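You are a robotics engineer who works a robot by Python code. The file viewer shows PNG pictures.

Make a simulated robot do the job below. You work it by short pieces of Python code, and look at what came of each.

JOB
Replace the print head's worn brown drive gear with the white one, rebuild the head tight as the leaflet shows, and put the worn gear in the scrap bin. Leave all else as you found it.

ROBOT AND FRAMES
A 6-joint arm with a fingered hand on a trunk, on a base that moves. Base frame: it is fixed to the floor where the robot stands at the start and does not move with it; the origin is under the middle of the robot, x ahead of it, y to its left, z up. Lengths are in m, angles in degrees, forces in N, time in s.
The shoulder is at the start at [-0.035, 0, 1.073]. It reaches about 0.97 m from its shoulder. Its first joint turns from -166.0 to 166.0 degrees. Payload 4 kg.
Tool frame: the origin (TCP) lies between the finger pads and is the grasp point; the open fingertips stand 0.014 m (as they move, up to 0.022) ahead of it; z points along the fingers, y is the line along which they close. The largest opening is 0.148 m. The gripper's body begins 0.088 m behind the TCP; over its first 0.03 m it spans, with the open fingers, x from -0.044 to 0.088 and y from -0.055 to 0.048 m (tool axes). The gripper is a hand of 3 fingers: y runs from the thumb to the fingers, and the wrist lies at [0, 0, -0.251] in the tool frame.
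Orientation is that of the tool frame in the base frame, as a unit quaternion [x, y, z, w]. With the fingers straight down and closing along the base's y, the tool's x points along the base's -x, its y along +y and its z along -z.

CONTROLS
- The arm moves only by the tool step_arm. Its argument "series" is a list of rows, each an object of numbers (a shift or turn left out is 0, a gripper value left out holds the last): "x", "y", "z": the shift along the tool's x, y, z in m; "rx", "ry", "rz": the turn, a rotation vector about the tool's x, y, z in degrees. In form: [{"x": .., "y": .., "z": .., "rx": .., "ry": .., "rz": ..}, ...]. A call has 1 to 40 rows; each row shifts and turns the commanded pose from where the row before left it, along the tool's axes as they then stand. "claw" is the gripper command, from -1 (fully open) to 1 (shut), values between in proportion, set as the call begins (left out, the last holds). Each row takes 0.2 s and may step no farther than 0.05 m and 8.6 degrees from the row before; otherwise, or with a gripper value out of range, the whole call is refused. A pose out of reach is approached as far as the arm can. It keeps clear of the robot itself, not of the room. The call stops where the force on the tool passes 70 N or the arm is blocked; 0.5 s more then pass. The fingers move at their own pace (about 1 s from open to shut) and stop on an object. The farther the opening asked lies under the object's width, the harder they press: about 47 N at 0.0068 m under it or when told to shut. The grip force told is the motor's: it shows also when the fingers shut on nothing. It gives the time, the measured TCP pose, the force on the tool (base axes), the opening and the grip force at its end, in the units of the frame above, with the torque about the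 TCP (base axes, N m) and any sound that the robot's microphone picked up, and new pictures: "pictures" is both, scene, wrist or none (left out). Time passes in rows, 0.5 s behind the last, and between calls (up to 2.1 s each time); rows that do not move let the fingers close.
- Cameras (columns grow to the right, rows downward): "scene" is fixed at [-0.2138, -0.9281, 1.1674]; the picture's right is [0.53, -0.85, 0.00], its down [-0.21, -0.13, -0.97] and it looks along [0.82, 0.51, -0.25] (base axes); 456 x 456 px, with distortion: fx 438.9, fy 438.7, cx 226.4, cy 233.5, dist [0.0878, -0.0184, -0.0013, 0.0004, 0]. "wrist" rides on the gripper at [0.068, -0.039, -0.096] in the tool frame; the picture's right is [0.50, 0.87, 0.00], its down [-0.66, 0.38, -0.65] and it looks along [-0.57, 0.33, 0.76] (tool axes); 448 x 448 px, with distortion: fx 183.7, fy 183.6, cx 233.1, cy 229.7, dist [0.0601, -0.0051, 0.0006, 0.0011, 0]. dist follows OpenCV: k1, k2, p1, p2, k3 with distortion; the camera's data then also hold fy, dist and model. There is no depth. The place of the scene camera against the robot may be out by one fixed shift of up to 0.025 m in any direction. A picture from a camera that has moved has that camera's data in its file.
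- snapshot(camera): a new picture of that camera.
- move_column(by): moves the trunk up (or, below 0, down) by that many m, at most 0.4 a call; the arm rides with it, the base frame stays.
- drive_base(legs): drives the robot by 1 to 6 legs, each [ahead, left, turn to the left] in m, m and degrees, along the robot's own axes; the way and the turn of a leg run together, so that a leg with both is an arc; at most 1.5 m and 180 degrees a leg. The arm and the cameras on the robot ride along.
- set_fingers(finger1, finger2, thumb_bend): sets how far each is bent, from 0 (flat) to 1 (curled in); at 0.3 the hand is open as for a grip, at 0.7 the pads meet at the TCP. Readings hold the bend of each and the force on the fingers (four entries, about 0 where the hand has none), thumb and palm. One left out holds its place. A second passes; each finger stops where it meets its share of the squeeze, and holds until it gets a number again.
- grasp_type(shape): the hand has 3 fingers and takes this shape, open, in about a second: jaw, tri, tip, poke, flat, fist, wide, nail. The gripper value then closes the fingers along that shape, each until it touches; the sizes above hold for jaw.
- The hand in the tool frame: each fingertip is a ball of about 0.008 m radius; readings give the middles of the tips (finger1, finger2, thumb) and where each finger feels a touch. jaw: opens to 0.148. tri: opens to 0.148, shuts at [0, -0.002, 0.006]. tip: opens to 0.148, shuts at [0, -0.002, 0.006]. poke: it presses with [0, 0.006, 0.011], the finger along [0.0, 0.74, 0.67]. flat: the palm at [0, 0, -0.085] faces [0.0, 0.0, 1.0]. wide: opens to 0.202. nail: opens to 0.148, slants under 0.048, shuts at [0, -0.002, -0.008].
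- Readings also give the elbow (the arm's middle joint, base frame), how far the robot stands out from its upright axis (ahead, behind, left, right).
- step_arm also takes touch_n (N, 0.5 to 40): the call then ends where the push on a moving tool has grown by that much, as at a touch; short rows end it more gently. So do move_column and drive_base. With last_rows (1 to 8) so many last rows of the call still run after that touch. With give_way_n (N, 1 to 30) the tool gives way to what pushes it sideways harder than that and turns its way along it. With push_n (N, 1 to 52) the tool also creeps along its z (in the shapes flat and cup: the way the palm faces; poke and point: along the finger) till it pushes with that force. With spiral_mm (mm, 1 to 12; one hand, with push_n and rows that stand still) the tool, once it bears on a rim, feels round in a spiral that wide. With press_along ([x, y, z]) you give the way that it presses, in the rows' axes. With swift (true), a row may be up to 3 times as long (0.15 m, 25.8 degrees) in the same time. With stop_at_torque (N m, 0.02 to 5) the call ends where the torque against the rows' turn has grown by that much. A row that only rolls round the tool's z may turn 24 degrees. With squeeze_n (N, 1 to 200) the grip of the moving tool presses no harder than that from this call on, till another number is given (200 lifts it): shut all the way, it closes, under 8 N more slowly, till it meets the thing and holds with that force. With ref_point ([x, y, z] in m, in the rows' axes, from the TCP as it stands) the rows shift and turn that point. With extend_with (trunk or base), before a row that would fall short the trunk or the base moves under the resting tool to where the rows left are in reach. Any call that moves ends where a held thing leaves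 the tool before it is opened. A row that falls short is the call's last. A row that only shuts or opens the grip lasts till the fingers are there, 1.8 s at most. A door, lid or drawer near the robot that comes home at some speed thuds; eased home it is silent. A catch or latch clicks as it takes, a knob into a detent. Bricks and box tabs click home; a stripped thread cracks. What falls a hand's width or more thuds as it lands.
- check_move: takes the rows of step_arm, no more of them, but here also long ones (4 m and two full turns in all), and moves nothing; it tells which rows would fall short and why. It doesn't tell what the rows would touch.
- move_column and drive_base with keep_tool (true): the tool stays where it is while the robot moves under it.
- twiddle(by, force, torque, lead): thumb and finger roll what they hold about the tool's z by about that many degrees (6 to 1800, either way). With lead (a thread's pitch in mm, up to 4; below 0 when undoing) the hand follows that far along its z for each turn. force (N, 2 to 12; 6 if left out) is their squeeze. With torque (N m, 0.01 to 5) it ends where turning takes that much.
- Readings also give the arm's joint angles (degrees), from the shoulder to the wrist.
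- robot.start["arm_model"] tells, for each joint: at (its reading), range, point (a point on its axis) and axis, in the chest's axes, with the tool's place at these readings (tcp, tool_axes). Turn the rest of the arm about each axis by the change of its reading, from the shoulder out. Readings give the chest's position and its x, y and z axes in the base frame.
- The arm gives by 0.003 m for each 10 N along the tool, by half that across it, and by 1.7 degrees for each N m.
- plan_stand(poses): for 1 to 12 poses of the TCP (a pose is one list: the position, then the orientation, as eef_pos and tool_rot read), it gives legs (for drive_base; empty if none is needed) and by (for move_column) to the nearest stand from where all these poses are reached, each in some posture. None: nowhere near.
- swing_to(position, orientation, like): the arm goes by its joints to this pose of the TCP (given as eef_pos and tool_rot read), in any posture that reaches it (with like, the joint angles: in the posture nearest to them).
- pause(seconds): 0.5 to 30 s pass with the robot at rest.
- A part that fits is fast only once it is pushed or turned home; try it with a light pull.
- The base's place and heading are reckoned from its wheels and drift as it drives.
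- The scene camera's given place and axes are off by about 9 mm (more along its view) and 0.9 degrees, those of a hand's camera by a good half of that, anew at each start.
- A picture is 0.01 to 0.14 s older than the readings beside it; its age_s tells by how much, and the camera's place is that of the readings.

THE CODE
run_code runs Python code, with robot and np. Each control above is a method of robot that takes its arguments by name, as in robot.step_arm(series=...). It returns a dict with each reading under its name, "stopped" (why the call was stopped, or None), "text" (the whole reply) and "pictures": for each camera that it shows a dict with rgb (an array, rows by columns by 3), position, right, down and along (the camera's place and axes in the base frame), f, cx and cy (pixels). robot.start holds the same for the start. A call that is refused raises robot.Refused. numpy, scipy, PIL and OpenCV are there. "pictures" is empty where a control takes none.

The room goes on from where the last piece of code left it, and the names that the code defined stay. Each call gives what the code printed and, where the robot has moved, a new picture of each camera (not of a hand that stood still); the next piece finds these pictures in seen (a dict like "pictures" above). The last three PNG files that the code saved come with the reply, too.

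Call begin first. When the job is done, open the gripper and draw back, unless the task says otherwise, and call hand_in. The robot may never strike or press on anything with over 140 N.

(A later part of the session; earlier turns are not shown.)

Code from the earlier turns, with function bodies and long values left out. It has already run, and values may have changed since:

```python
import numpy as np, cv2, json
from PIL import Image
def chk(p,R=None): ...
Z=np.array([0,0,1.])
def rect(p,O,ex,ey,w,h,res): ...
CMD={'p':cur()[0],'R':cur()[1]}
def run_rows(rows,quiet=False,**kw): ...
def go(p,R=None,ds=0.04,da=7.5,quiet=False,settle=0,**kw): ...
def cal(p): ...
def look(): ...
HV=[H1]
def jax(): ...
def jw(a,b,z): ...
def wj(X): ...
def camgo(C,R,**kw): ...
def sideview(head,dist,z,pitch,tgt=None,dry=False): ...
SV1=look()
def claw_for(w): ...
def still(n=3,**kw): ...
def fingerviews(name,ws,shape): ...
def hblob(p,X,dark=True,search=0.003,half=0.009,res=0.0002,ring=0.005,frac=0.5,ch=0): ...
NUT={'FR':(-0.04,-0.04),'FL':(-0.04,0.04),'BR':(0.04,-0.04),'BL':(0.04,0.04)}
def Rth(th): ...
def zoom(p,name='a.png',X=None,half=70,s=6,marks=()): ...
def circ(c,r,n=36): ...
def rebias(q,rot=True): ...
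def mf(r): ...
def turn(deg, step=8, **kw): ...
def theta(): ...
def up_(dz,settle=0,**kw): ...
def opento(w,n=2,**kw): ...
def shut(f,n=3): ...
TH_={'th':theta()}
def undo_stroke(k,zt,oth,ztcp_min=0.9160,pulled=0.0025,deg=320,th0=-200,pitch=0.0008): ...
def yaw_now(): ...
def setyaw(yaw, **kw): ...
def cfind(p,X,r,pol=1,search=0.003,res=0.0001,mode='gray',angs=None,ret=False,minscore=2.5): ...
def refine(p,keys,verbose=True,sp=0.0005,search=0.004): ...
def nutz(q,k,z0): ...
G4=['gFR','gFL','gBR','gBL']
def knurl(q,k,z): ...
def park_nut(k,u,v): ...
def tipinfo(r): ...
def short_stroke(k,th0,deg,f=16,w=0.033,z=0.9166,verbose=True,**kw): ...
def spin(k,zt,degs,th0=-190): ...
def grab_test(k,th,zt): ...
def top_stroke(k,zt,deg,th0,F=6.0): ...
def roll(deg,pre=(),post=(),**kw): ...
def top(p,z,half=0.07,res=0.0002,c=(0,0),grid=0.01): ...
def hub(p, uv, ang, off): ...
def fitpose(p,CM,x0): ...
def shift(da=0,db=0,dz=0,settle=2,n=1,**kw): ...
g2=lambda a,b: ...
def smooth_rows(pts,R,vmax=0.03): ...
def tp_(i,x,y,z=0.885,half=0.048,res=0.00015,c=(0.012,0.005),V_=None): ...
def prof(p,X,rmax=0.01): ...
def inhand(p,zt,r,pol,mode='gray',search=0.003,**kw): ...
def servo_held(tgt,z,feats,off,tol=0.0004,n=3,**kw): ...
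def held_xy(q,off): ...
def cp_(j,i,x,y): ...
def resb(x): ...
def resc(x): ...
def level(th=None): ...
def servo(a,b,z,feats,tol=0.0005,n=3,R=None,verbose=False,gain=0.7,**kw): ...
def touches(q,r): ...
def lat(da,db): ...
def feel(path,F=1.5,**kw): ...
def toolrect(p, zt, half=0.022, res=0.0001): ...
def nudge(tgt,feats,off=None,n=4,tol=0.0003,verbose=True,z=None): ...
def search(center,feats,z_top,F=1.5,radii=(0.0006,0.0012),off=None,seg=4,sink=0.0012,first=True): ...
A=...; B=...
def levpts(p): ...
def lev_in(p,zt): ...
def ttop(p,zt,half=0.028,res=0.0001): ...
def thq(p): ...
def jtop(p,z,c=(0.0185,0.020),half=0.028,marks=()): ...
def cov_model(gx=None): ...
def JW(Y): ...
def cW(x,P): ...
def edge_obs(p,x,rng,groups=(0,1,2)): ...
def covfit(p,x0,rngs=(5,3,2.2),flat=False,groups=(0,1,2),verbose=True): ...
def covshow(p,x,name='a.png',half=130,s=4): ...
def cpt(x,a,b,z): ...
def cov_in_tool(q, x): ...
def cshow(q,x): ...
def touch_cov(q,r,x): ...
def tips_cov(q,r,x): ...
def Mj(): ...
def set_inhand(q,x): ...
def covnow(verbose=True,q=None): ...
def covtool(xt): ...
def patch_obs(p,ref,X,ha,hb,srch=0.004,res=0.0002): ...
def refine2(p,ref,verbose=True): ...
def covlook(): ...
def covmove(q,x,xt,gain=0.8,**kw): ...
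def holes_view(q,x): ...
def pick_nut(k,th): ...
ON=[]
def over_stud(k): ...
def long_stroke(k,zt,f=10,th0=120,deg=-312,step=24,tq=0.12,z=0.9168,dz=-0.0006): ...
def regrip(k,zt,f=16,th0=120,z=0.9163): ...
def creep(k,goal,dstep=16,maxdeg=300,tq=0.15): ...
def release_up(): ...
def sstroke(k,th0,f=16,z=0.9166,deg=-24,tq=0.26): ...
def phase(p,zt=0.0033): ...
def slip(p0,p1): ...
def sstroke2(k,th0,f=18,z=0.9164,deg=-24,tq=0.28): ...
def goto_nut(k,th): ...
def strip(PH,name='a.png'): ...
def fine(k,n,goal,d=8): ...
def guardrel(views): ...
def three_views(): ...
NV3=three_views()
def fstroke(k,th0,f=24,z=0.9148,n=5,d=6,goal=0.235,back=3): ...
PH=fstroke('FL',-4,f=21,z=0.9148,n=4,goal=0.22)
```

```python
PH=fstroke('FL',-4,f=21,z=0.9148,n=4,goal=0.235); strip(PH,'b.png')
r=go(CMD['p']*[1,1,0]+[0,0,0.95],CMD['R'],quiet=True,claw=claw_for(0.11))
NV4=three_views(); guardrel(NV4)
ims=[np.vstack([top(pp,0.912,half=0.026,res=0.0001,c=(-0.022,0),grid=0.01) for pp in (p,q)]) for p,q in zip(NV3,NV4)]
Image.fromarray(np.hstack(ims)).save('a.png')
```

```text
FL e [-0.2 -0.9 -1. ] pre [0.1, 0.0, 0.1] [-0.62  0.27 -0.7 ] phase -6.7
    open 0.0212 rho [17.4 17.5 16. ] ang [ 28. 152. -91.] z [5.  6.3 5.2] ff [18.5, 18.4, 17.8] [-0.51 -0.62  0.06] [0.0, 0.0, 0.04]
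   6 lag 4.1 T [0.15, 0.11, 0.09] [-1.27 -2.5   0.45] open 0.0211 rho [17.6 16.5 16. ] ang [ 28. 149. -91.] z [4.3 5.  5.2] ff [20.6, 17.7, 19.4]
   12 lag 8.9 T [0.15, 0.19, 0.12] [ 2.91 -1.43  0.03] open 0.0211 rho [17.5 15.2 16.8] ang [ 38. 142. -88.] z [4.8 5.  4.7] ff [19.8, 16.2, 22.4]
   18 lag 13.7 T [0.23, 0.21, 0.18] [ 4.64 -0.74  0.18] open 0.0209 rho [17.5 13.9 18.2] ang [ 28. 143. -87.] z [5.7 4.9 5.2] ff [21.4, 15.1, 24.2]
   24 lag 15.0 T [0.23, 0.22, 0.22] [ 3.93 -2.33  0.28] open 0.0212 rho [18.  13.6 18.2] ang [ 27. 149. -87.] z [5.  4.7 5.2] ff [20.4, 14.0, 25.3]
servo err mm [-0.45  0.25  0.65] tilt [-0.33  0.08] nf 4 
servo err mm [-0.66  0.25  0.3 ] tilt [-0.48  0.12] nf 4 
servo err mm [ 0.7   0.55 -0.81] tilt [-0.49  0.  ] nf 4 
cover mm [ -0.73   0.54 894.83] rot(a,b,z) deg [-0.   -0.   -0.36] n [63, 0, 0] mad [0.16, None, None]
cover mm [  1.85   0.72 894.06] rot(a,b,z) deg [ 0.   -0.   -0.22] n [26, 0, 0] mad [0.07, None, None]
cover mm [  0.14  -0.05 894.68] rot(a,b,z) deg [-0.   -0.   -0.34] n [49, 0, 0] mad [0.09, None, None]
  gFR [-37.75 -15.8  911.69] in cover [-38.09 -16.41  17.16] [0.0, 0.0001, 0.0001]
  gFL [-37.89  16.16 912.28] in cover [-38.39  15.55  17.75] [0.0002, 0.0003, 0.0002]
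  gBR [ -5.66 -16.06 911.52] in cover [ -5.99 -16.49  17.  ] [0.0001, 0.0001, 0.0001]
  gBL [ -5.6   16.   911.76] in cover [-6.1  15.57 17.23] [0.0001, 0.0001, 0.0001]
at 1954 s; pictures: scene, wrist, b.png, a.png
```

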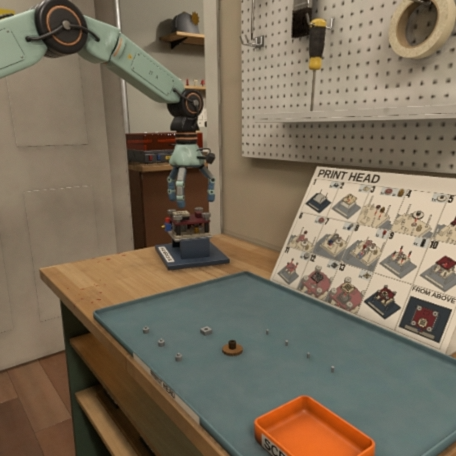

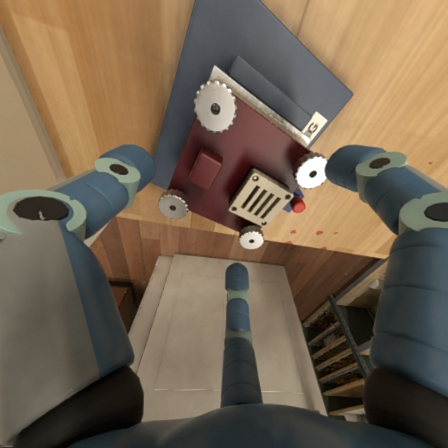

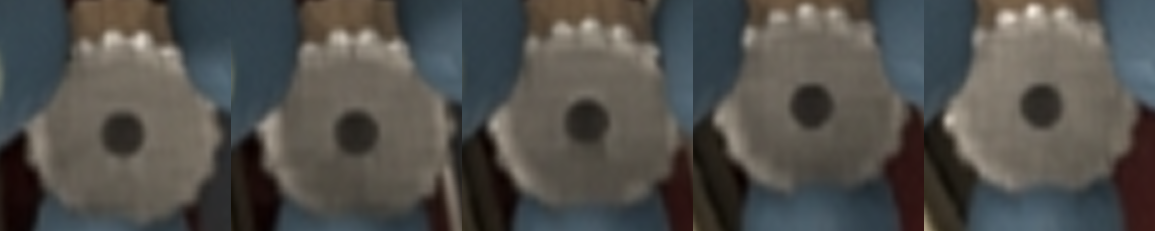

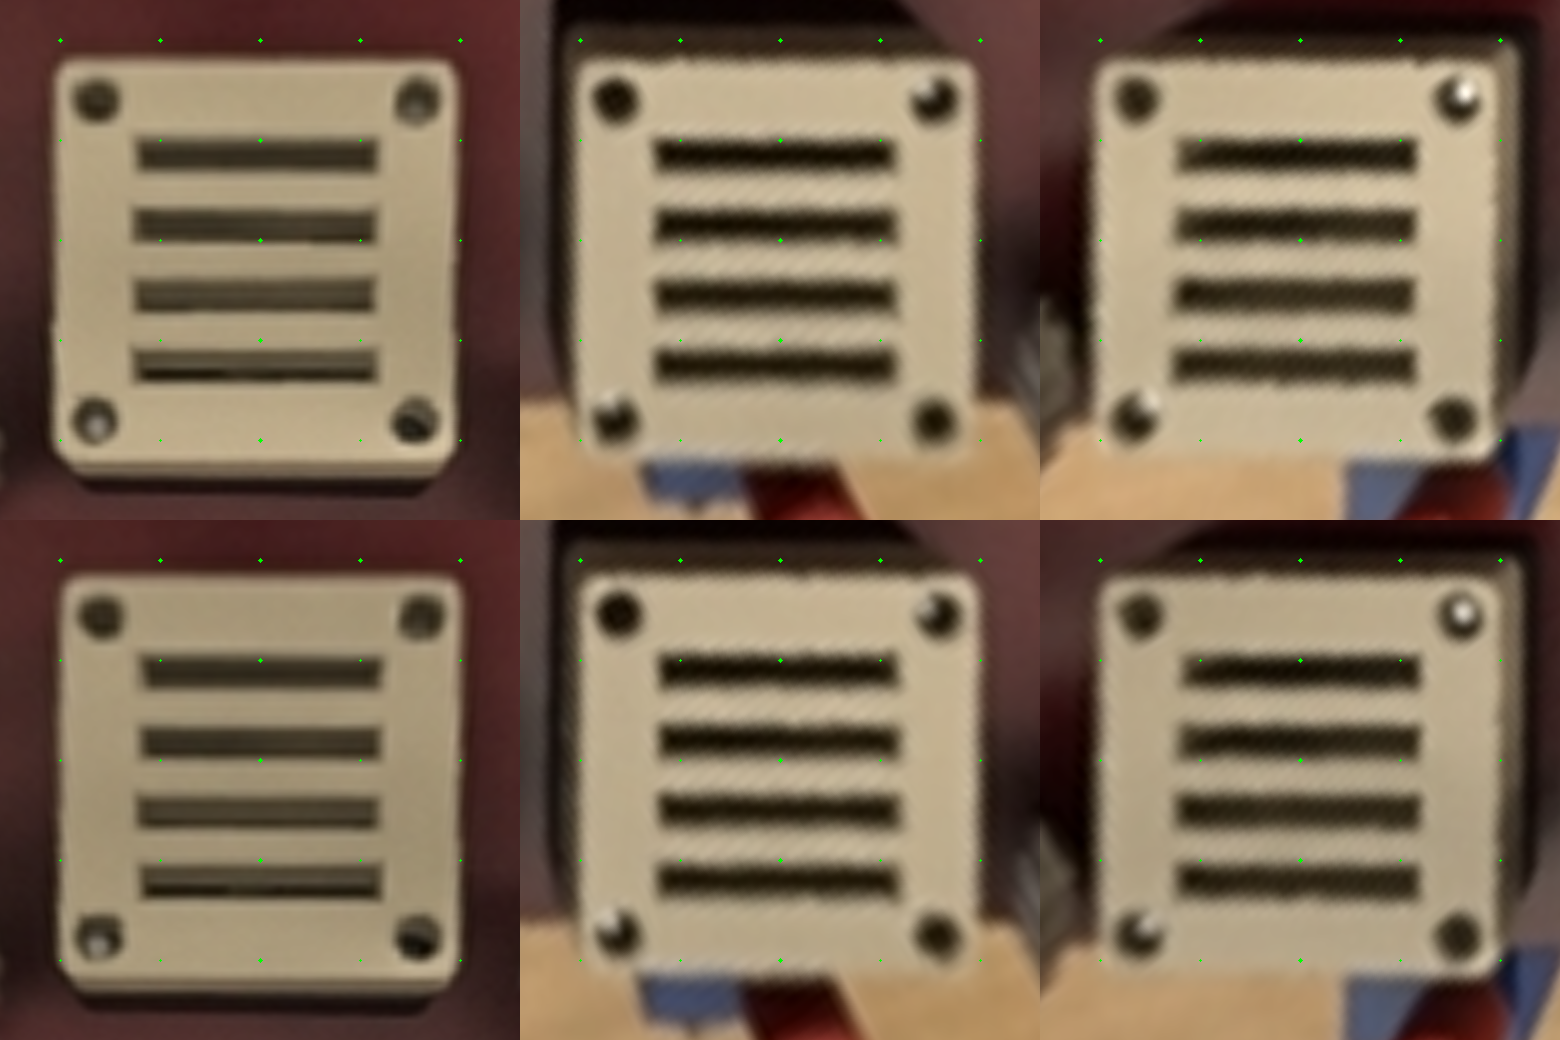

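```python
G4_=G4; G4=[]   # the guard is loose: use only the nuts as landmarks
PH=[]
for k,th in (('BR',62),('BL',80),('FR',22)):
    q=goto_nut(k,th); PH+=fstroke(k,th,f=20,z=0.9148,n=4,goal=0.21)
G4=G4_
strip(PH)
```

```text
servo err mm [0.4  0.98 0.12] tilt [-0.21  0.34] nf 2 
servo err mm [-0.36 -0.59  0.11] tilt [-0.14  0.22] nf 2 
BR e [-0.1  0.4  0.4] pre [0.1, 0.1, 0.1] [-0.15  0.33 -0.3 ] phase 8.8
    open 0.0202 rho [16.9 18.1 16.7] ang [ 33. 150. -88.] z [4.2 5.1 5.7] ff [16.5, 17.7, 20.5] [-0.42 -1.51  0.06] [-0.03, 0.0, -0.06]
   6 lag 5.2 T [0.09, 0.1, 0.11] [-0.94  0.27  0.18] open 0.0199 rho [16.2 16.8 16.7] ang [ 28. 148. -88.] z [5.  4.5 5.7] ff [17.0, 19.6, 19.8]
   12 lag 9.4 T [0.18, 0.2, 0.12] [-2.57 -5.99 -1.75] open 0.0184 rho [18.1 12.9 12.7] ang [  40. -130.  -90.] z [ 4.8 -2.3  4.5] ff [17.9, 15.9, 17.8]
servo err mm [ 0.26 -1.63  0.45] tilt [-0.32  0.11] nf 2 
servo err mm [-0.17 -0.09 -0.73] tilt [-0.29  0.15] nf 2 
BL e [0.2 0.8 0.3] pre [0.1, 0.0, 0.0] [ 0.2   0.69 -0.5 ] phase 0.7
    open 0.0214 rho [16.1 16.4 17.6] ang [ 30. 145. -93.] z [4.3 5.5 5.8] ff [17.3, 18.4, 18.3] [-0.45 -0.27  0.09] [-0.02, -0.01, 0.0]
   6 lag 4.2 T [0.1, 0.1, 0.13] [0.46 2.1  0.11] open 0.0213 rho [15.7 16.2 17.6] ang [ 29. 144. -93.] z [4.8 4.7 5.8] ff [17.4, 19.6, 17.1]
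   12 lag 5.6 T [0.2, 0.23, 0.23] [ 1.35 -0.97 -0.12] open 0.0214 rho [15.7 16.8 17.6] ang [ 29. 144. -93.] z [4.8 5.5 5.8] ff [17.0, 20.0, 18.6]
servo err mm [-4.12  3.15 -0.89] tilt [-0.13  0.16] nf 3 
servo err mm [1.37 0.04 0.27] tilt [-0.13  0.19] nf 2 
FR e [-0.7 -1.   1. ] pre [0.0, 0.0, 0.1] [ 0.35 -0.1   0.  ] phase -7.4
    open 0.0218 rho [16.8 17.6 15.8] ang [ 28. 148. -89.] z [5.  5.5 5.4] ff [15.0, 17.1, 15.5] [0.03 0.35 0.05] [0.02, 0.02, -0.04]
   6 lag 4.5 T [0.05, 0.07, 0.06] [-0.2  -0.22  0.04] open 0.0213 rho [16.8 17.6 15.8] ang [ 28. 148. -89.] z [5.  5.5 5.4] ff [18.8, 16.9, 15.8]
   12 lag 10.6 T [0.12, 0.14, 0.12] [-2.19 -1.4   0.14] open 0.0215 rho [17.5 17.6 15.8] ang [ 21. 148. -89.] z [5.5 5.5 5.4] ff [20.6, 16.8, 16.1]
   18 lag 12.5 T [0.18, 0.17, 0.2] [-2.88 -1.48 -0.01] open 0.0215 rho [17.5 16.9 15.8] ang [ 21. 146. -89.] z [5.5 4.8 5.4] ff [21.7, 17.8, 15.2]
   24 lag 12.3 T [0.22, 0.21, 0.21] [-3.63 -1.01  0.13] open 0.0216 rho [17.5 17.1 15.8] ang [ 31. 150. -89.] z [5.3 4.8 5.4] ff [21.7, 19.1, 14.9]
at 2004 s; pictures: scene, wrist, a.png
```

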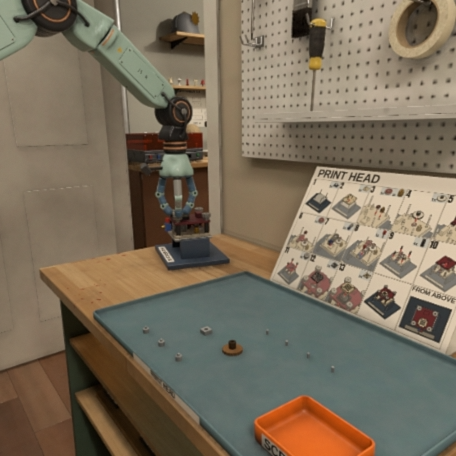

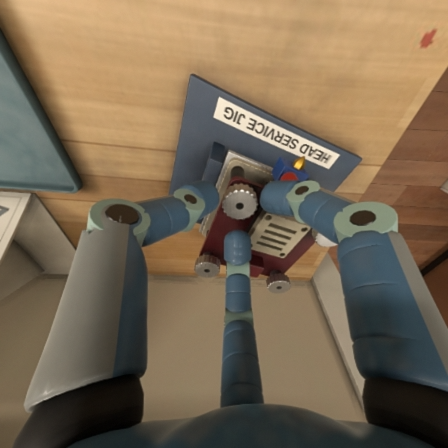

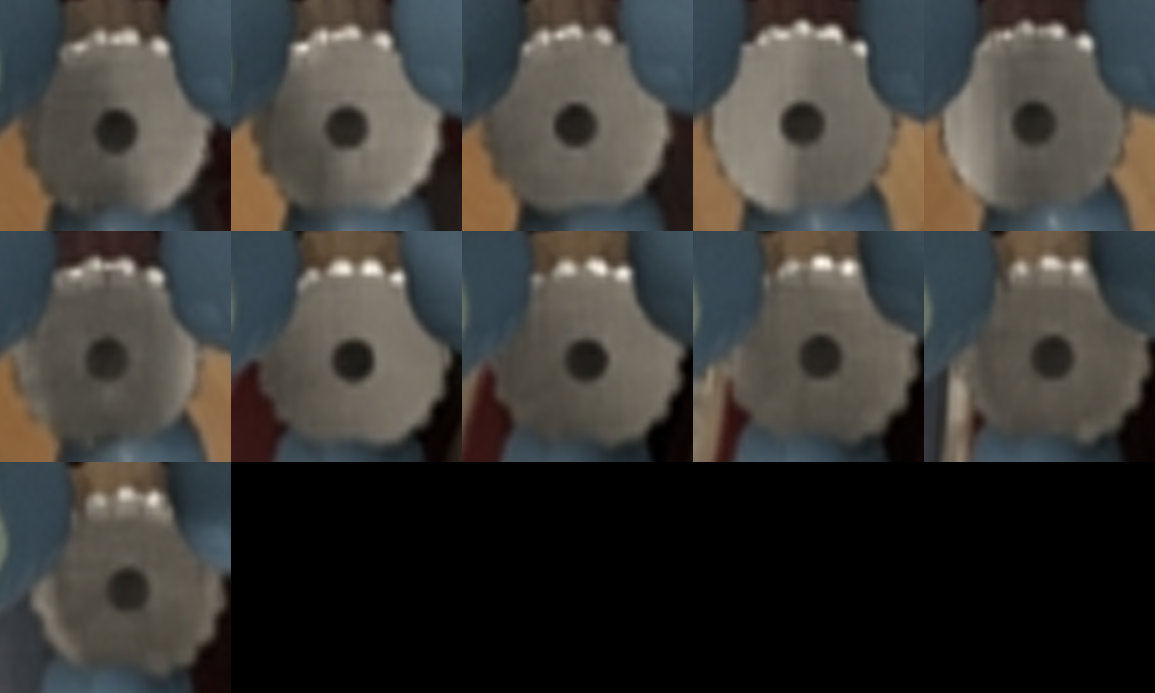

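```python
def qstroke(k,th0,f=22,z=0.9148,deg=-24,tq=0.27):
    a,b=NUT[k]; oth=[m for m in ON if m!=k]+G4
    q=refine(look(),oth,verbose=False); rebias(q,rot=False)
    r=go(jw(a,b,z),CMD['R'],quiet=True,settle=2)
    p=look(); o,sc=inhand(p,0.0017,0.0026,1,search=0.004); ph=phase(p,0.0017)
    if o is not None and np.hypot(*o[:2])>0.0009:
        r=run_rows([dict(x=float(0.7*o[0]),y=float(0.7*o[1])),dict(x=0)],quiet=True)
    r=shut(f,5); p0=look()
    r=turn(deg,step=6,quiet=True,settle=2,stop_at_torque=tq); st=r['stopped']; Ts=[r['wrist_torque'][2]]; p1=look()
    r=still(1,quiet=True); Ts.append(r['wrist_torque'][2])
    print(k,'off',None if o is None else (o[:2]*1000).round(1),'phase',round(ph,1),'T',Ts,mf(r),tipinfo(r),st,'slip',slip(p0,p1))
    r=turn(3,quiet=True)
    r=run_rows([dict(x=0)]*3+[dict(z=-0.004),dict(z=-0.009)],claw=claw_for(0.032),quiet=True); r=go(CMD['p'],Rth(th0),da=8.4,quiet=True,settle=1); TH_['th']=th0
    return np.mean(Ts),st
for i in range(4):
    T,st=qstroke('FR',22)
    if T>=0.24 or st: break
```

```text
FR off [-0.8  1.3] phase 5.1 T [0.13, 0.13] [-1.53  0.57  0.05] open 0.0197 rho [16.3 17.1 16.9] ang [ 20. 135. -92.] z [6.4 4.7 5.5] ff [19.6, 22.0, 21.6] None slip 3.8
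FR off [ 0.7 -0.3] phase -6.6 T [0.09, 0.18] [-0.77  2.07 -0.22] open 0.0221 rho [15.3 17.1 17.3] ang [ 20. 140. -88.] z [5.3 5.5 5.2] ff [17.7, 23.2, 21.2] None slip 4.1
FR off [2.2 0.4] phase -6.7 T [0.1, 0.13] [-1.21  1.38  0.2 ] open 0.0217 rho [14.4 18.2 17.3] ang [ 27. 142. -91.] z [4.3 4.9 4.4] ff [17.6, 22.7, 20.1] None slip 2.3
FR off [ 0.4 -1.1] phase -5.9 T [0.1, 0.14] [-1.04  0.91 -0.17] open 0.0215 rho [15.6 18.4 16.2] ang [ 28. 141. -91.] z [3.8 5.1 5. ] ff [17.2, 23.8, 21.4] None slip 3.7
at 2040 s; pictures: scene, wrist
```

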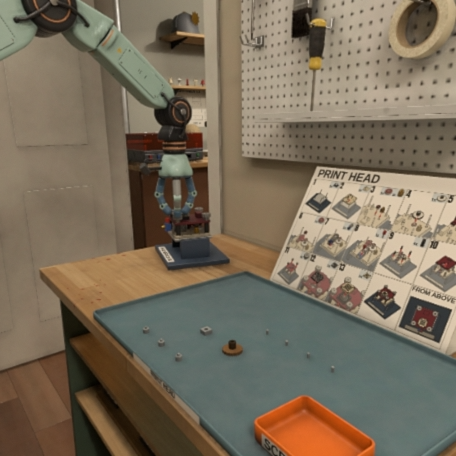

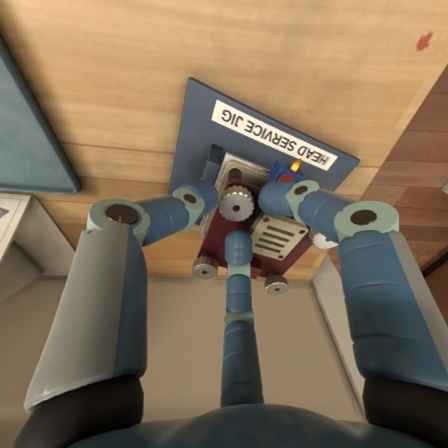

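```python
PH=fstroke('FR',23,f=21,z=0.9148,n=4,goal=0.245)+fstroke('FR',23,f=21,z=0.9148,n=4,goal=0.245); strip(PH)
```

```text
FR e [-0.   0.3 -1.1] pre [0.0, 0.0, 0.1] [0.18 0.41 0.3 ] phase -5.2
    open 0.0205 rho [16.7 16.4 17.4] ang [ 28. 154. -87.] z [4.9 5.6 5.1] ff [18.6, 18.2, 19.0] [-0.1  -1.16  0.3 ] [0.0, 0.06, 0.04]
   6 lag 4.7 T [0.07, 0.1, 0.08] [ 1.92 -0.73 -0.09] open 0.0205 rho [17.  16.2 17.4] ang [ 36. 146. -87.] z [5.2 5.7 5.1] ff [19.1, 16.2, 20.6]
   12 lag 9.6 T [0.11, 0.15, 0.13] [ 5.05 -2.65  0.24] open 0.0212 rho [17.2 16.2 17.4] ang [ 31. 138. -87.] z [5.1 4.9 5.1] ff [19.8, 15.7, 24.0]
   18 lag 14.0 T [0.22, 0.22, 0.22] [ 3.79 -2.54 -0.25] open 0.0214 rho [17.8 16.4 17.4] ang [ 30. 146. -87.] z [5.2 4.9 5.1] ff [19.3, 16.6, 24.7]
   24 lag 11.9 T [0.24, 0.24, 0.26] [ 3.79 -2.63  0.03] open 0.0215 rho [17.8 14.9 17.4] ang [ 30. 151. -87.] z [5.2 5.1 5.1] ff [19.4, 16.3, 24.7]
FR e [-0.6  1.3 -0.5] pre [0.0, 0.0, 0.0] [-0.47  0.25  0.4 ] phase 4.5
    open 0.0195 rho [16.8 18.7 16.9] ang [ 33. 145. -91.] z [5.6 6.4 6.2] ff [12.8, 13.7, 14.0] [-0.39  0.2   0.24] [0.0, -0.02, 0.02]
   6 lag 5.9 T [0.11, 0.13, 0.15] [-0.38  0.17  0.06] open 0.0201 rho [16.2 17.1 17.3] ang [ 26. 143. -91.] z [5.  3.8 5. ] ff [18.4, 19.8, 19.8]
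   12 lag 10.3 T [0.19, 0.16, 0.18] [ 0.32 -2.39  0.06] open 0.0202 rho [17.3 15.6 17.3] ang [ 22. 160. -91.] z [5.7 4.6 5. ] ff [22.1, 19.3, 17.3]
   18 lag 15.8 T [0.19, 0.2, 0.21] [ 0.9  -3.58 -0.03] open 0.0200 rho [17.3 15.8 15.8] ang [ 22. 151. -87.] z [5.7 5.5 5.5] ff [23.7, 21.3, 16.9]
   24 lag 17.9 T [0.24, 0.24, 0.31] [ 0.92 -3.86 -0.5 ] open 0.0201 rho [17.6 15.8 17.6] ang [ 43. 149. -91.] z [5.5 5.3 5.1] ff [26.4, 19.8, 16.0]
at 2069 s; pictures: scene, wrist, a.png
```

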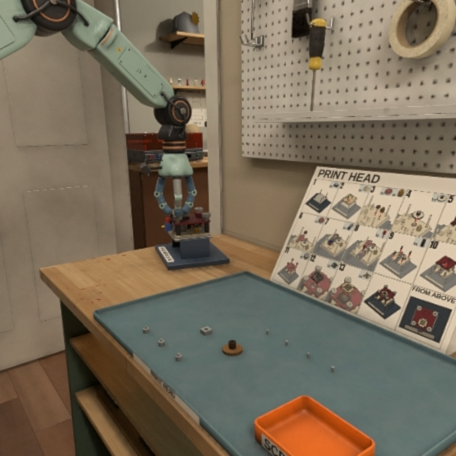

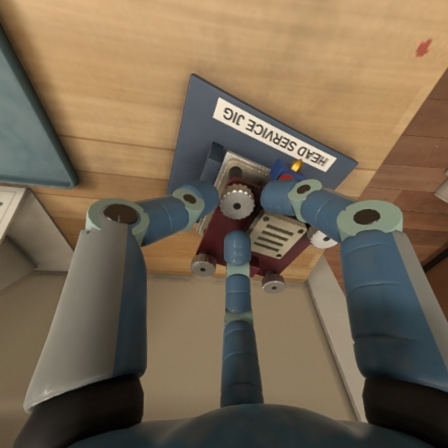

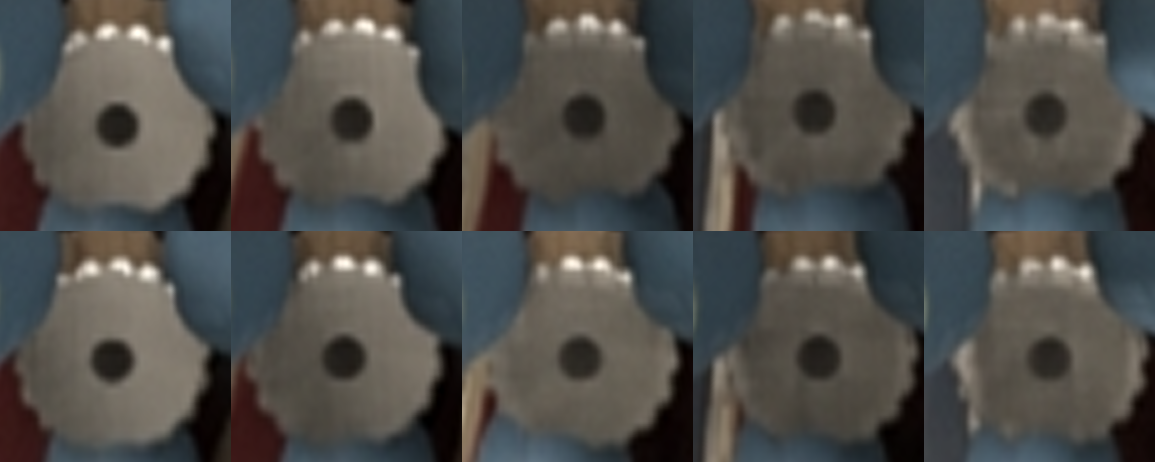

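```python
q=goto_nut('FL',-4)
PH=fstroke('FL',-4,f=21,z=0.9148,n=4,goal=0.245)+fstroke('FL',-4,f=21,z=0.9148,n=4,goal=0.245); strip(PH)
```

```text
servo err mm [-0.27  0.91  1.44] tilt [-0.35  0.12] nf 3 
servo err mm [ 0.25 -0.54 -0.14] tilt [-0.28  0.05] nf 3 
FL e [-0.6  0.8 -0.2] pre [0.0, 0.0, 0.0] [ 0.08  0.06 -0.3 ] phase -1.7
    open 0.0209 rho [16.4 17.1 15.5] ang [ 28. 153. -90.] z [5.5 5.5 4.7] ff [17.0, 17.2, 18.0] [-0.53 -0.66  0.1 ] [0.01, 0.03, 0.0]
   6 lag 5.5 T [0.04, 0.05, 0.06] [ 0.23 -1.65 -0.21] open 0.0208 rho [17.5 16.5 15.5] ang [ 25. 148. -90.] z [5.9 4.8 4.7] ff [19.2, 17.7, 17.5]
   12 lag 9.9 T [0.19, 0.24, 0.23] [ 0.43 -2.44 -0.1 ] open 0.0207 rho [17.3 18.  15.5] ang [ 20. 144. -90.] z [4.5 5.2 4.7] ff [20.5, 19.6, 17.7]
   18 lag 8.8 T [0.23, 0.24, 0.24] [-0.99 -3.02 -0.16] open 0.0209 rho [18.1 17.  15.5] ang [ 31. 151. -90.] z [5.1 5.  4.7] ff [20.1, 19.6, 18.8]
   24 lag 9.7 T [0.16, 0.14, 0.11] [ 5.32 -6.76  0.65] open 0.0190 rho [13.6 13.7 16.2] ang [110. 158. -88.] z [-3.2  4.   5.1] ff [16.8, 18.9, 20.0]
  >> heard: snap
FL e [0.4 0.1 0.4] pre [0.0, 0.1, 0.1] [ 0.17  0.14 -0.43] phase -7.8
    open 0.0201 rho [17.6 17.9 17. ] ang [ 30. 150. -89.] z [5.1 6.1 5.8] ff [12.8, 13.2, 14.6] [-0.55  0.09 -0.07] [-0.01, -0.01, -0.06]
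   6 lag 5.6 T [0.07, 0.11, 0.09] [ 0.87  2.32 -0.08] open 0.0200 rho [17.  17.4 15.6] ang [ 29. 145. -91.] z [4.6 4.4 4.9] ff [18.3, 20.8, 19.3]
   12 lag 9.8 T [0.18, 0.13, 0.05] [-1.95 -3.95 -0.24] open 0.0200 rho [17.  17.2 14.1] ang [ 29. 167. -89.] z [4.6 4.3 4.9] ff [21.7, 20.7, 16.1]
   18 lag 16.2 T [0.1, 0.11, 0.08] [-1.56 -5.25 -0.39] open 0.0201 rho [18.3 16.3 14.1] ang [ 22. 155. -89.] z [5.7 5.  4.9] ff [22.1, 20.6, 14.6]
   24 lag 21.4 T [0.15, 0.12, 0.16] [-3.17 -5.05  0.12] open 0.0200 rho [17.  16.7 14.1] ang [ 21. 147. -89.] z [4.5 5.  4.9] ff [23.4, 22.7, 13.8]
at 2105 s; pictures: scene, wrist, a.png
```

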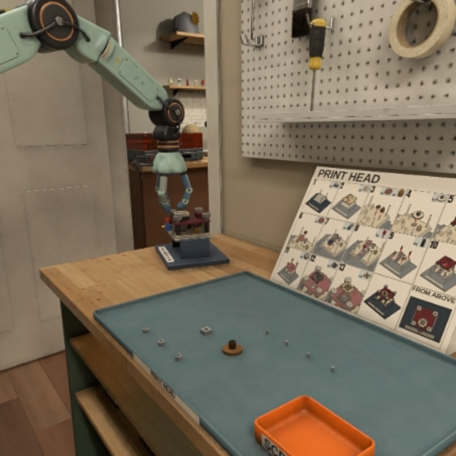

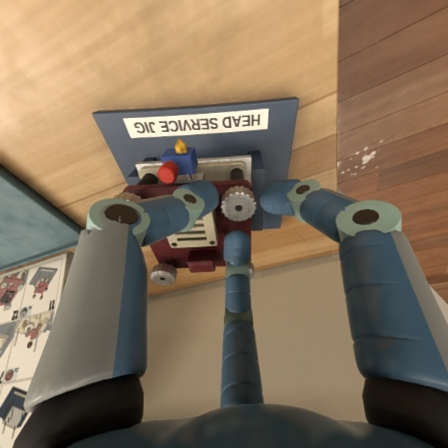

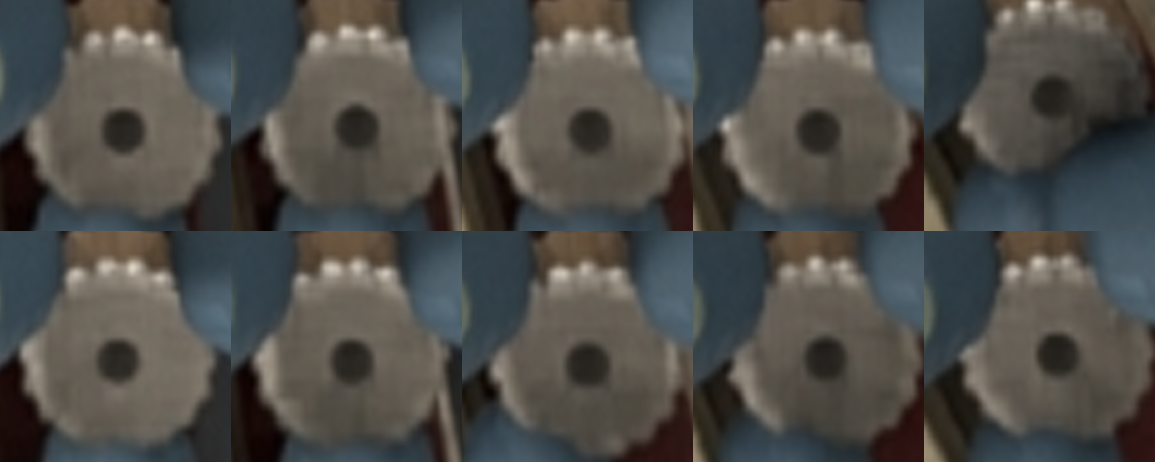

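```python
r=go(CMD['p']*[1,1,0]+[0,0,0.945],CMD['R'],quiet=True); r=roll(0-TH_['th'],quiet=True)
q=servo(-0.022,0.0005,0.94,list(NUT),n=2)
r=shut(8,8); print(tipinfo(r))
r=run_rows([dict(z=0.001)]*22,touch_n=1.5,quiet=True); print(r['stopped'],r['eef_pos'],mf(r))
for F_ in (5,10):
    r=run_rows([dict(x=0)]*6,push_n=F_,quiet=True); print(F_,r['eef_pos'],mf(r))
r=run_rows([dict(z=-0.004),dict(z=-0.01),dict(z=-0.01)],quiet=True); opento(0.11,4)
NV5=three_views(); guardrel(NV5)
ims=[np.vstack([top(pp,0.912,half=0.026,res=0.0001,c=(-0.022,0),grid=0.01) for pp in (p,q)]) for p,q in zip(NV3,NV5)]
Image.fromarray(np.hstack(ims)).save('a.png')
```

```text
servo err mm [0.36 0.27 0.7 ] tilt [-0.14  0.01] nf 4 
open 0.0000 rho [6.8 7.4 5.4] ang [ 35. 147. -88.] z [6.4 7.4 7.4] ff [0.0, 0.1, 0.0]
stopped in row 14: the force on the tool changed by as much as was asked; the commanded pose now lies on the row's line, as far along as the tool got [0.7469, -0.1856, 0.9269] [ 0.41 -0.18 -0.1 ]
5 [0.7472, -0.1858, 0.9265] [ 0.06 -0.33  4.35]
10 [0.7474, -0.1859, 0.9264] [-0.35 -0.16  9.18]
servo err mm [ 1.24 -0.29 -1.24] tilt [-0.26  0.15] nf 4 
servo err mm [0.18 0.45 0.55] tilt [-0.65  0.21] nf 4 
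servo err mm [ 0.03  0.74 -0.71] tilt [-0.43  0.19] nf 4 
cover mm [ -0.52   0.44 894.73] rot(a,b,z) deg [-0.   -0.   -0.42] n [63, 0, 0] mad [0.13, None, None]
cover mm [  1.81   0.65 894.13] rot(a,b,z) deg [ 0.   -0.   -0.38] n [26, 0, 0] mad [0.06, None, None]
cover mm [  0.4   -0.32 895.01] rot(a,b,z) deg [-0.   -0.   -0.28] n [48, 0, 0] mad [0.11, None, None]
  gFR [-38.21 -15.37 911.88] in cover [-38.68 -15.86  17.26] [0.0002, 0.0001, 0.0002]
  gFL [-38.17  16.55 912.39] in cover [-38.84  16.05  17.77] [0.0002, 0.0001, 0.0002]
  gBR [ -6.43 -15.51 912.38] in cover [ -6.89 -15.81  17.76] [0.0001, 0.0003, 0.0003]
  gBL [ -6.01  16.42 911.91] in cover [-6.67 16.12 17.28] [0.0, 0.0001, 0.0001]
at 2129 s; pictures: scene, wrist, a.png
```

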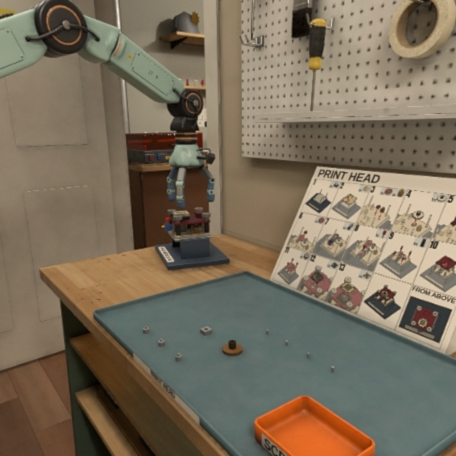

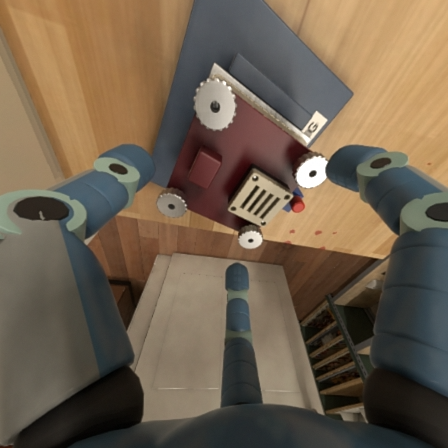

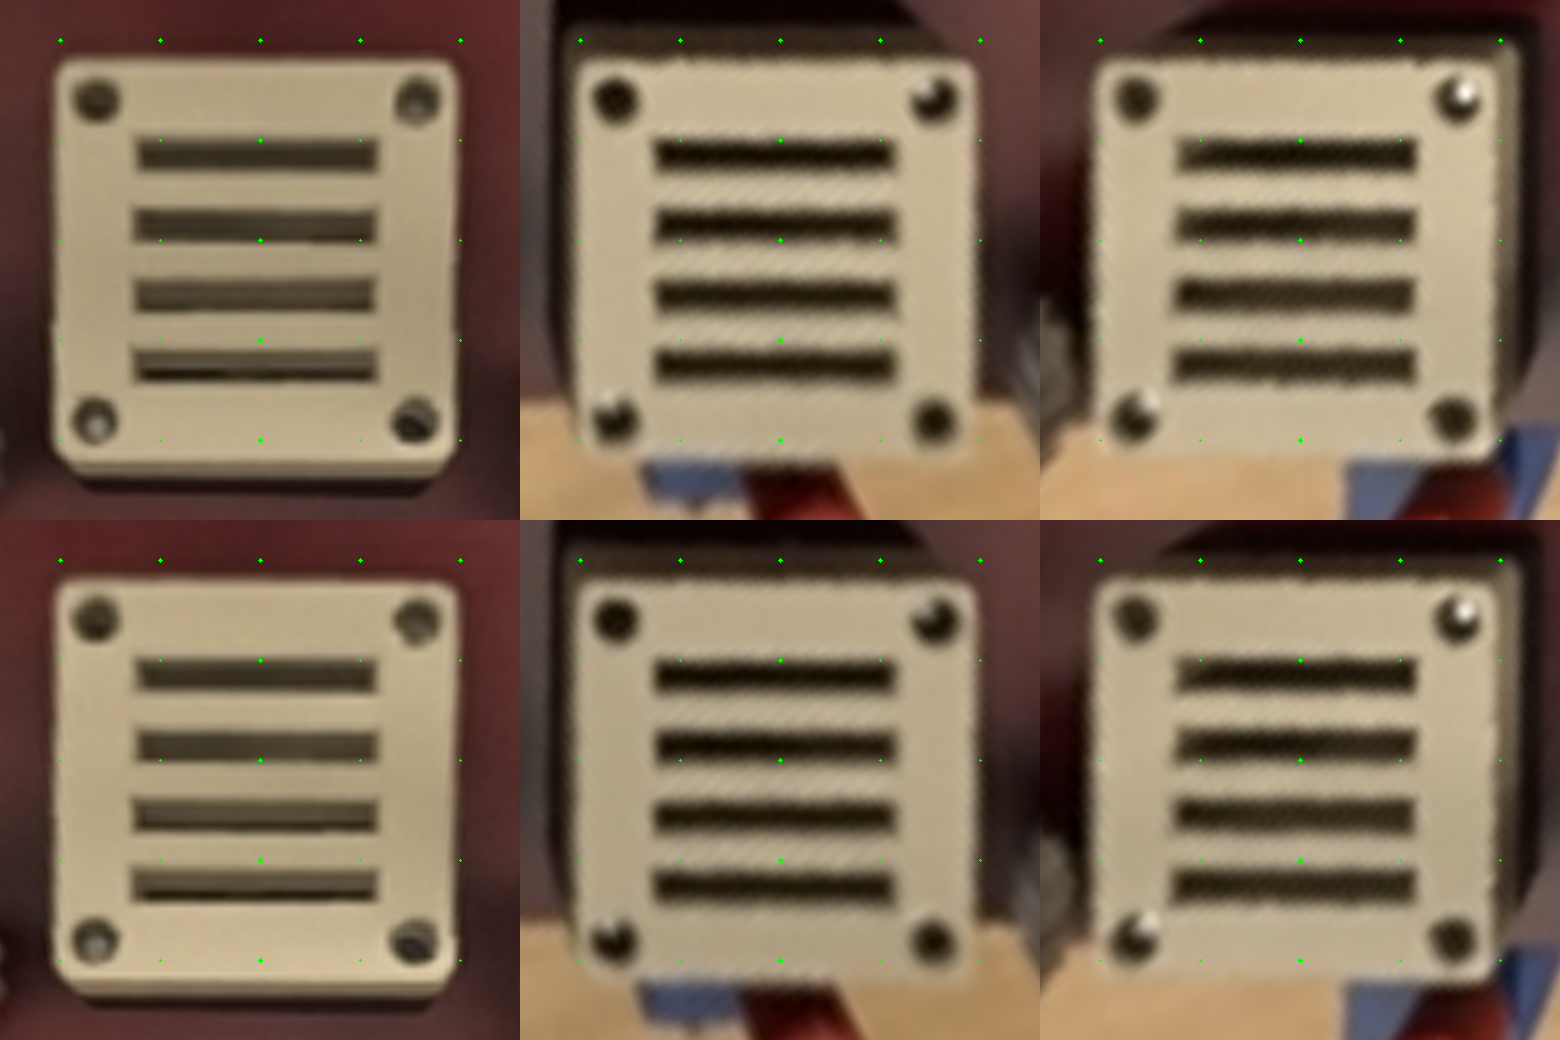

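```python
def desc(p):
    try:
        pc=p if 'tp' in p else cal(p)
        return (wj(pc['position'])*1000).round(0), np.round([pc['along']@A,pc['along']@B,pc['along'][2]],2)
    except Exception as e: return e
A,B=jax(); L=[]
for n in ('H0','H1','HV','E1','E2','SV1','HP'):
    o=globals()[n]
    if isinstance(o,dict) and 'rgb' in o: L.append((n,o))
    elif isinstance(o,(list,tuple)):
        L+=[(n+str(i),p) for i,p in enumerate(o) if isinstance(p,dict) and 'rgb' in p]
    elif isinstance(o,dict): L+=[(n+str(i),p) for i,p in o.items() if isinstance(p,dict) and 'rgb' in p]
for n,p in L: print(n,desc(p))
ims=[cv2.resize(p['rgb'],(400,400)) for n,p in L][:12]
while len(ims)%4: ims.append(ims[0]*0)
Image.fromarray(np.vstack([np.hstack(ims[i:i+4]) for i in range(0,len(ims),4)])).save('a.png')
```

```text
H0 (array([-235., -153., 1143.]), array([ 0.63,  0.2 , -0.75]))
H1 (array([-100.,   -0., 1043.]), array([ 0.66,  0.03, -0.75]))
HV0 (array([-100.,   -0., 1043.]), array([ 0.66,  0.03, -0.75]))
HV1 (array([ -75.,   -3., 1039.]), array([ 0.66,  0.03, -0.75]))
HV2 (array([  -6.,   77., 1040.]), array([ 0.03, -0.66, -0.75]))
HV3 (array([  74.,   11., 1038.]), array([-0.66, -0.02, -0.75]))
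HV4 (array([   6.,  -69., 1037.]), array([-0.03,  0.66, -0.75]))
E1 (array([-221., -125., 1061.]), array([-0.62, -0.22, -0.75]))
E2 (array([-366.,   51., 1064.]), array([-0.12, -0.65, -0.75]))
SV1 (array([-209.,   -0.,  911.]), array([ 1.  ,  0.01, -0.01]))
at 2129 s; pictures: a.png
```

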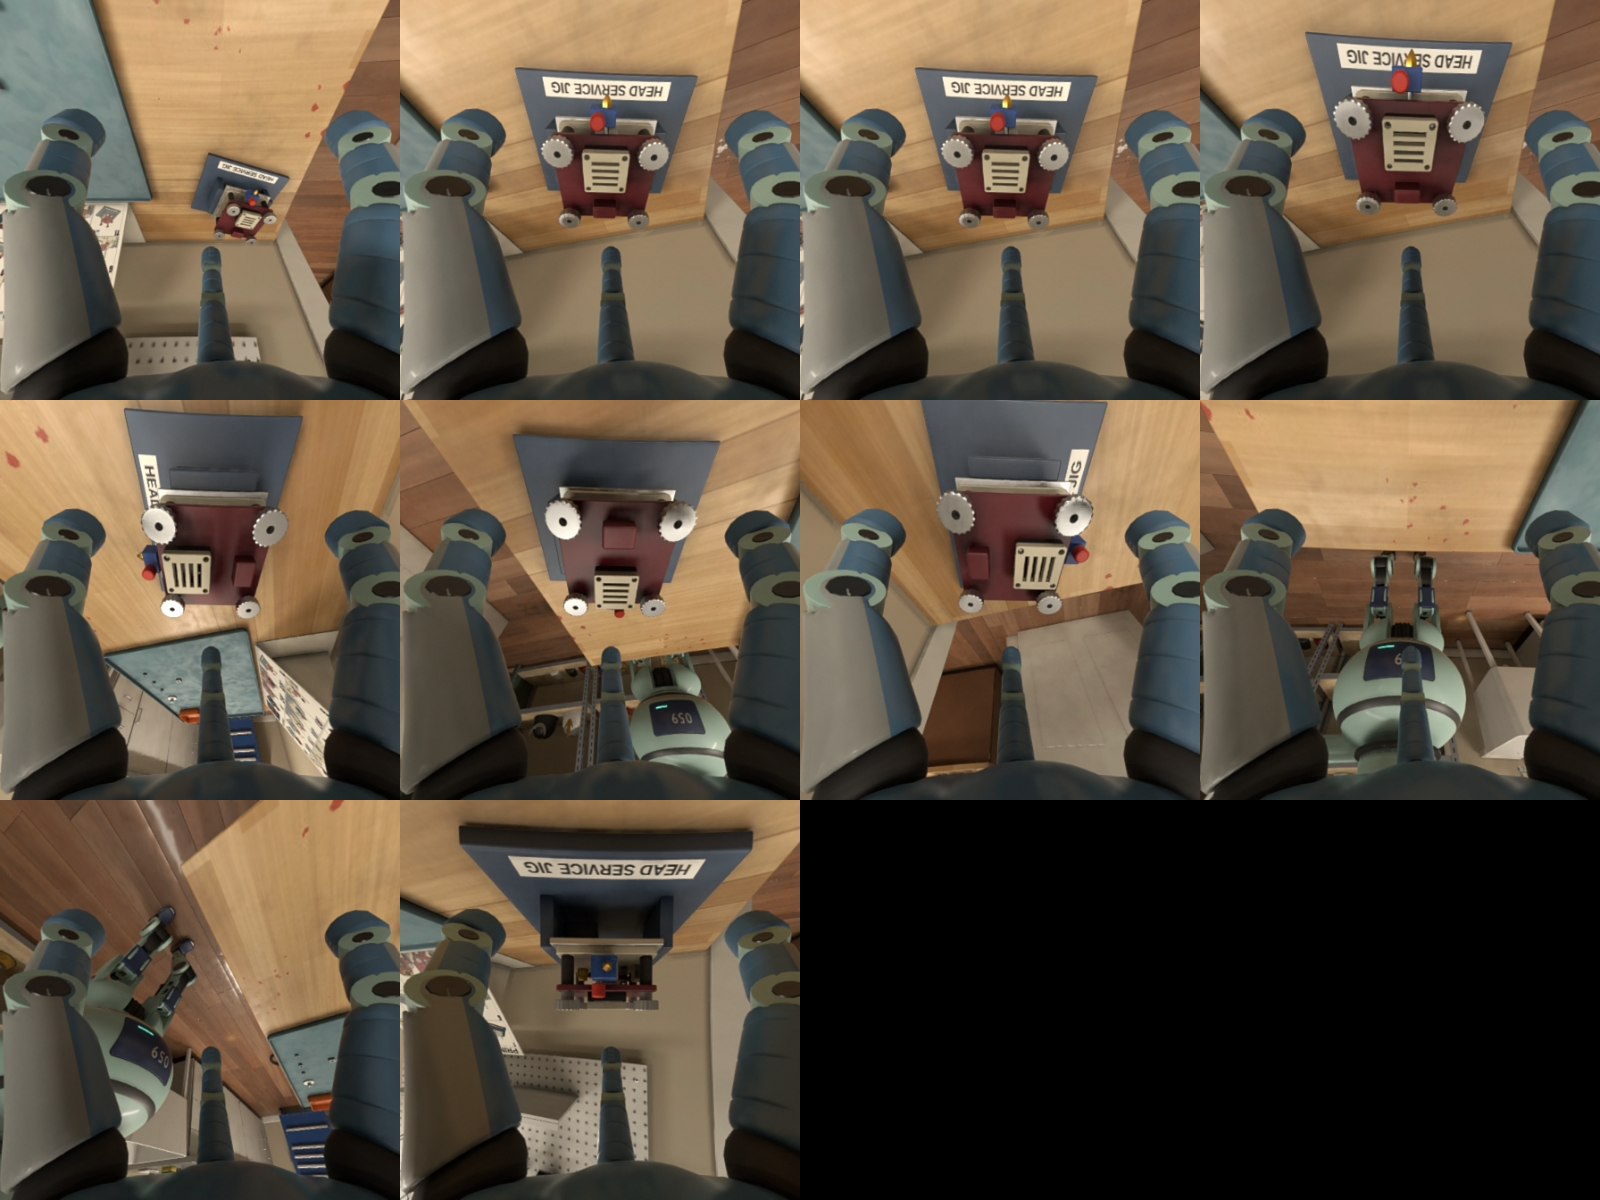

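```python
S1=SV1 if 'tp' in SV1 else cal(SV1)
print((wj(S1['tp'])*1000).round(1),[ (wj(S1['tp']+S1['tR'].apply(t))*1000).round(0) for t in ([0.071,0.041,0.006],[-0.071,0.041,0.006],[0,-0.082,0.006],[0,0,-0.25])])
r=roll(0-TH_['th'],quiet=True,claw=-1)
H1c=HV[1] if 'tp' in HV[1] else cal(HV[1])
q=servo(*wj(H1c['tp']),list(NUT),n=2,R=H1c['tR']); FH=q
Image.fromarray(np.hstack([zoom(p,None,X=jw(-0.02,0,0.89),half=115,s=3) for p in (H1c,q)])).save('a.png')
r=go(jw(-0.13,0,0.97),CMD['R'],quiet=True)
chk(S1['tp']+jw(-0.03,0,0.02)-jw(0,0,0),S1['tR']); None
```

```text
[-90.4   4.6 903.1] [array([-114.,   76.,  869.]), array([-31.,   5., 960.]), array([-113.,  -66.,  869.]), array([-276.,    4., 1071.])]
servo err mm [-0.47 -0.13 -0.51] tilt [ 0.21 -0.01] nf 4 
every row is in reach
fingertips at the last pose, as now bent (base frame): [[0.702, -0.049, 0.889], [0.72, -0.157, 0.981], [0.611, -0.158, 0.889]]
at 2132 s; pictures: scene, wrist, a.png
```

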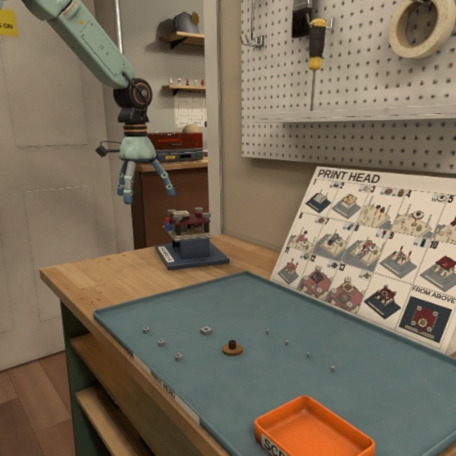

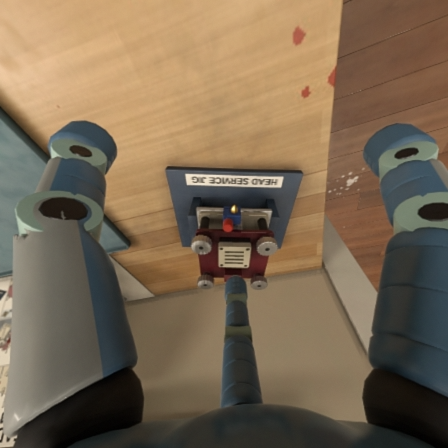

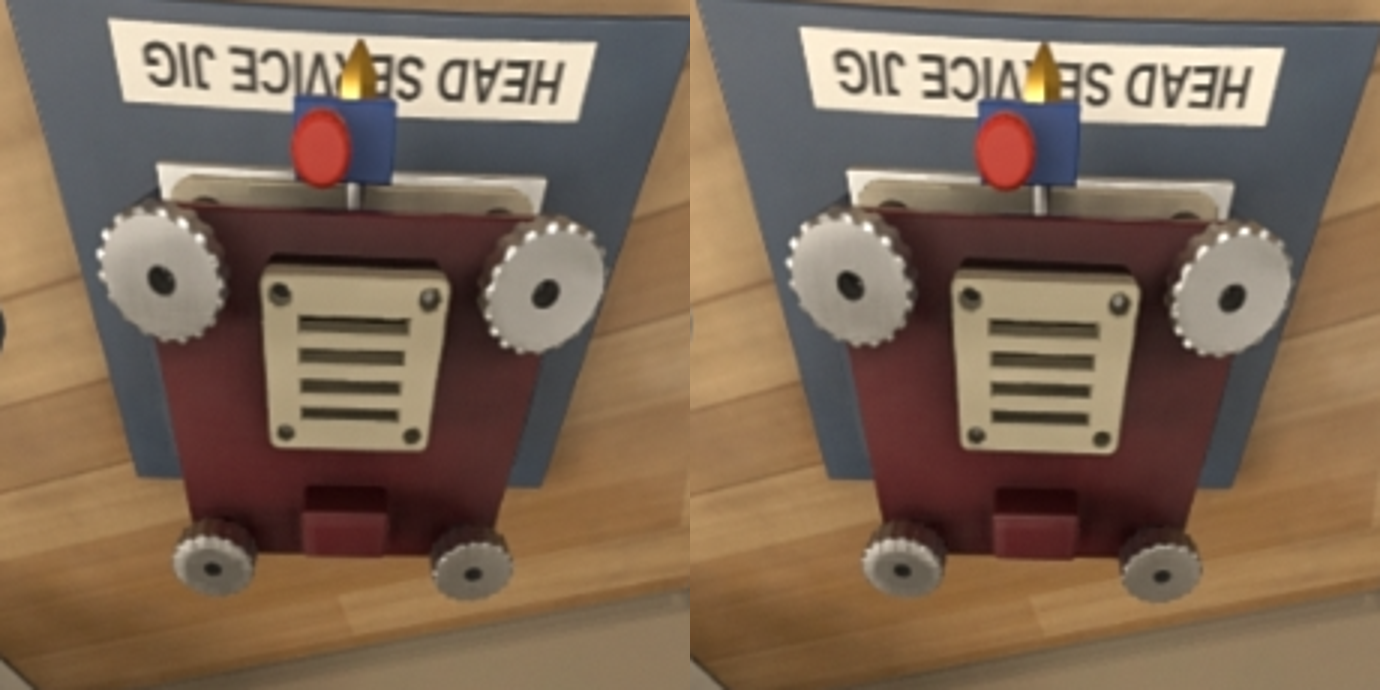

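```python
r=go(S1['tp']+jw(-0.04,0,0.04)-jw(0,0,0),S1['tR'],ds=0.02,da=5,quiet=True); print(r['stopped'],r['short'])
r=go(S1['tp'],S1['tR'],ds=0.01,settle=2,quiet=True,touch_n=4); print(r['stopped'],mf(r))
SV2=look()
def front(p,a=-0.04):
    A,B=jax(); return rect(p,jw(a,0.07,0.925),-B,-Z,0.14,0.08,0.00012)
Image.fromarray(np.clip(np.vstack([front(S1),front(SV2)]).astype(float)*1.4,0,255).astype(np.uint8)).save('a.png')
r=go(S1['tp']+jw(-0.05,0,0.05)-jw(0,0,0),S1['tR'],ds=0.02,quiet=True)
r=go(jw(-0.16,-0.02,0.97),Rth(0),ds=0.02,da=5,quiet=True,settle=1); TH_['th']=0
```

```text
None False
None [ 0.08 -0.18 -0.43]
at 2142 s; pictures: scene, wrist, a.png
```

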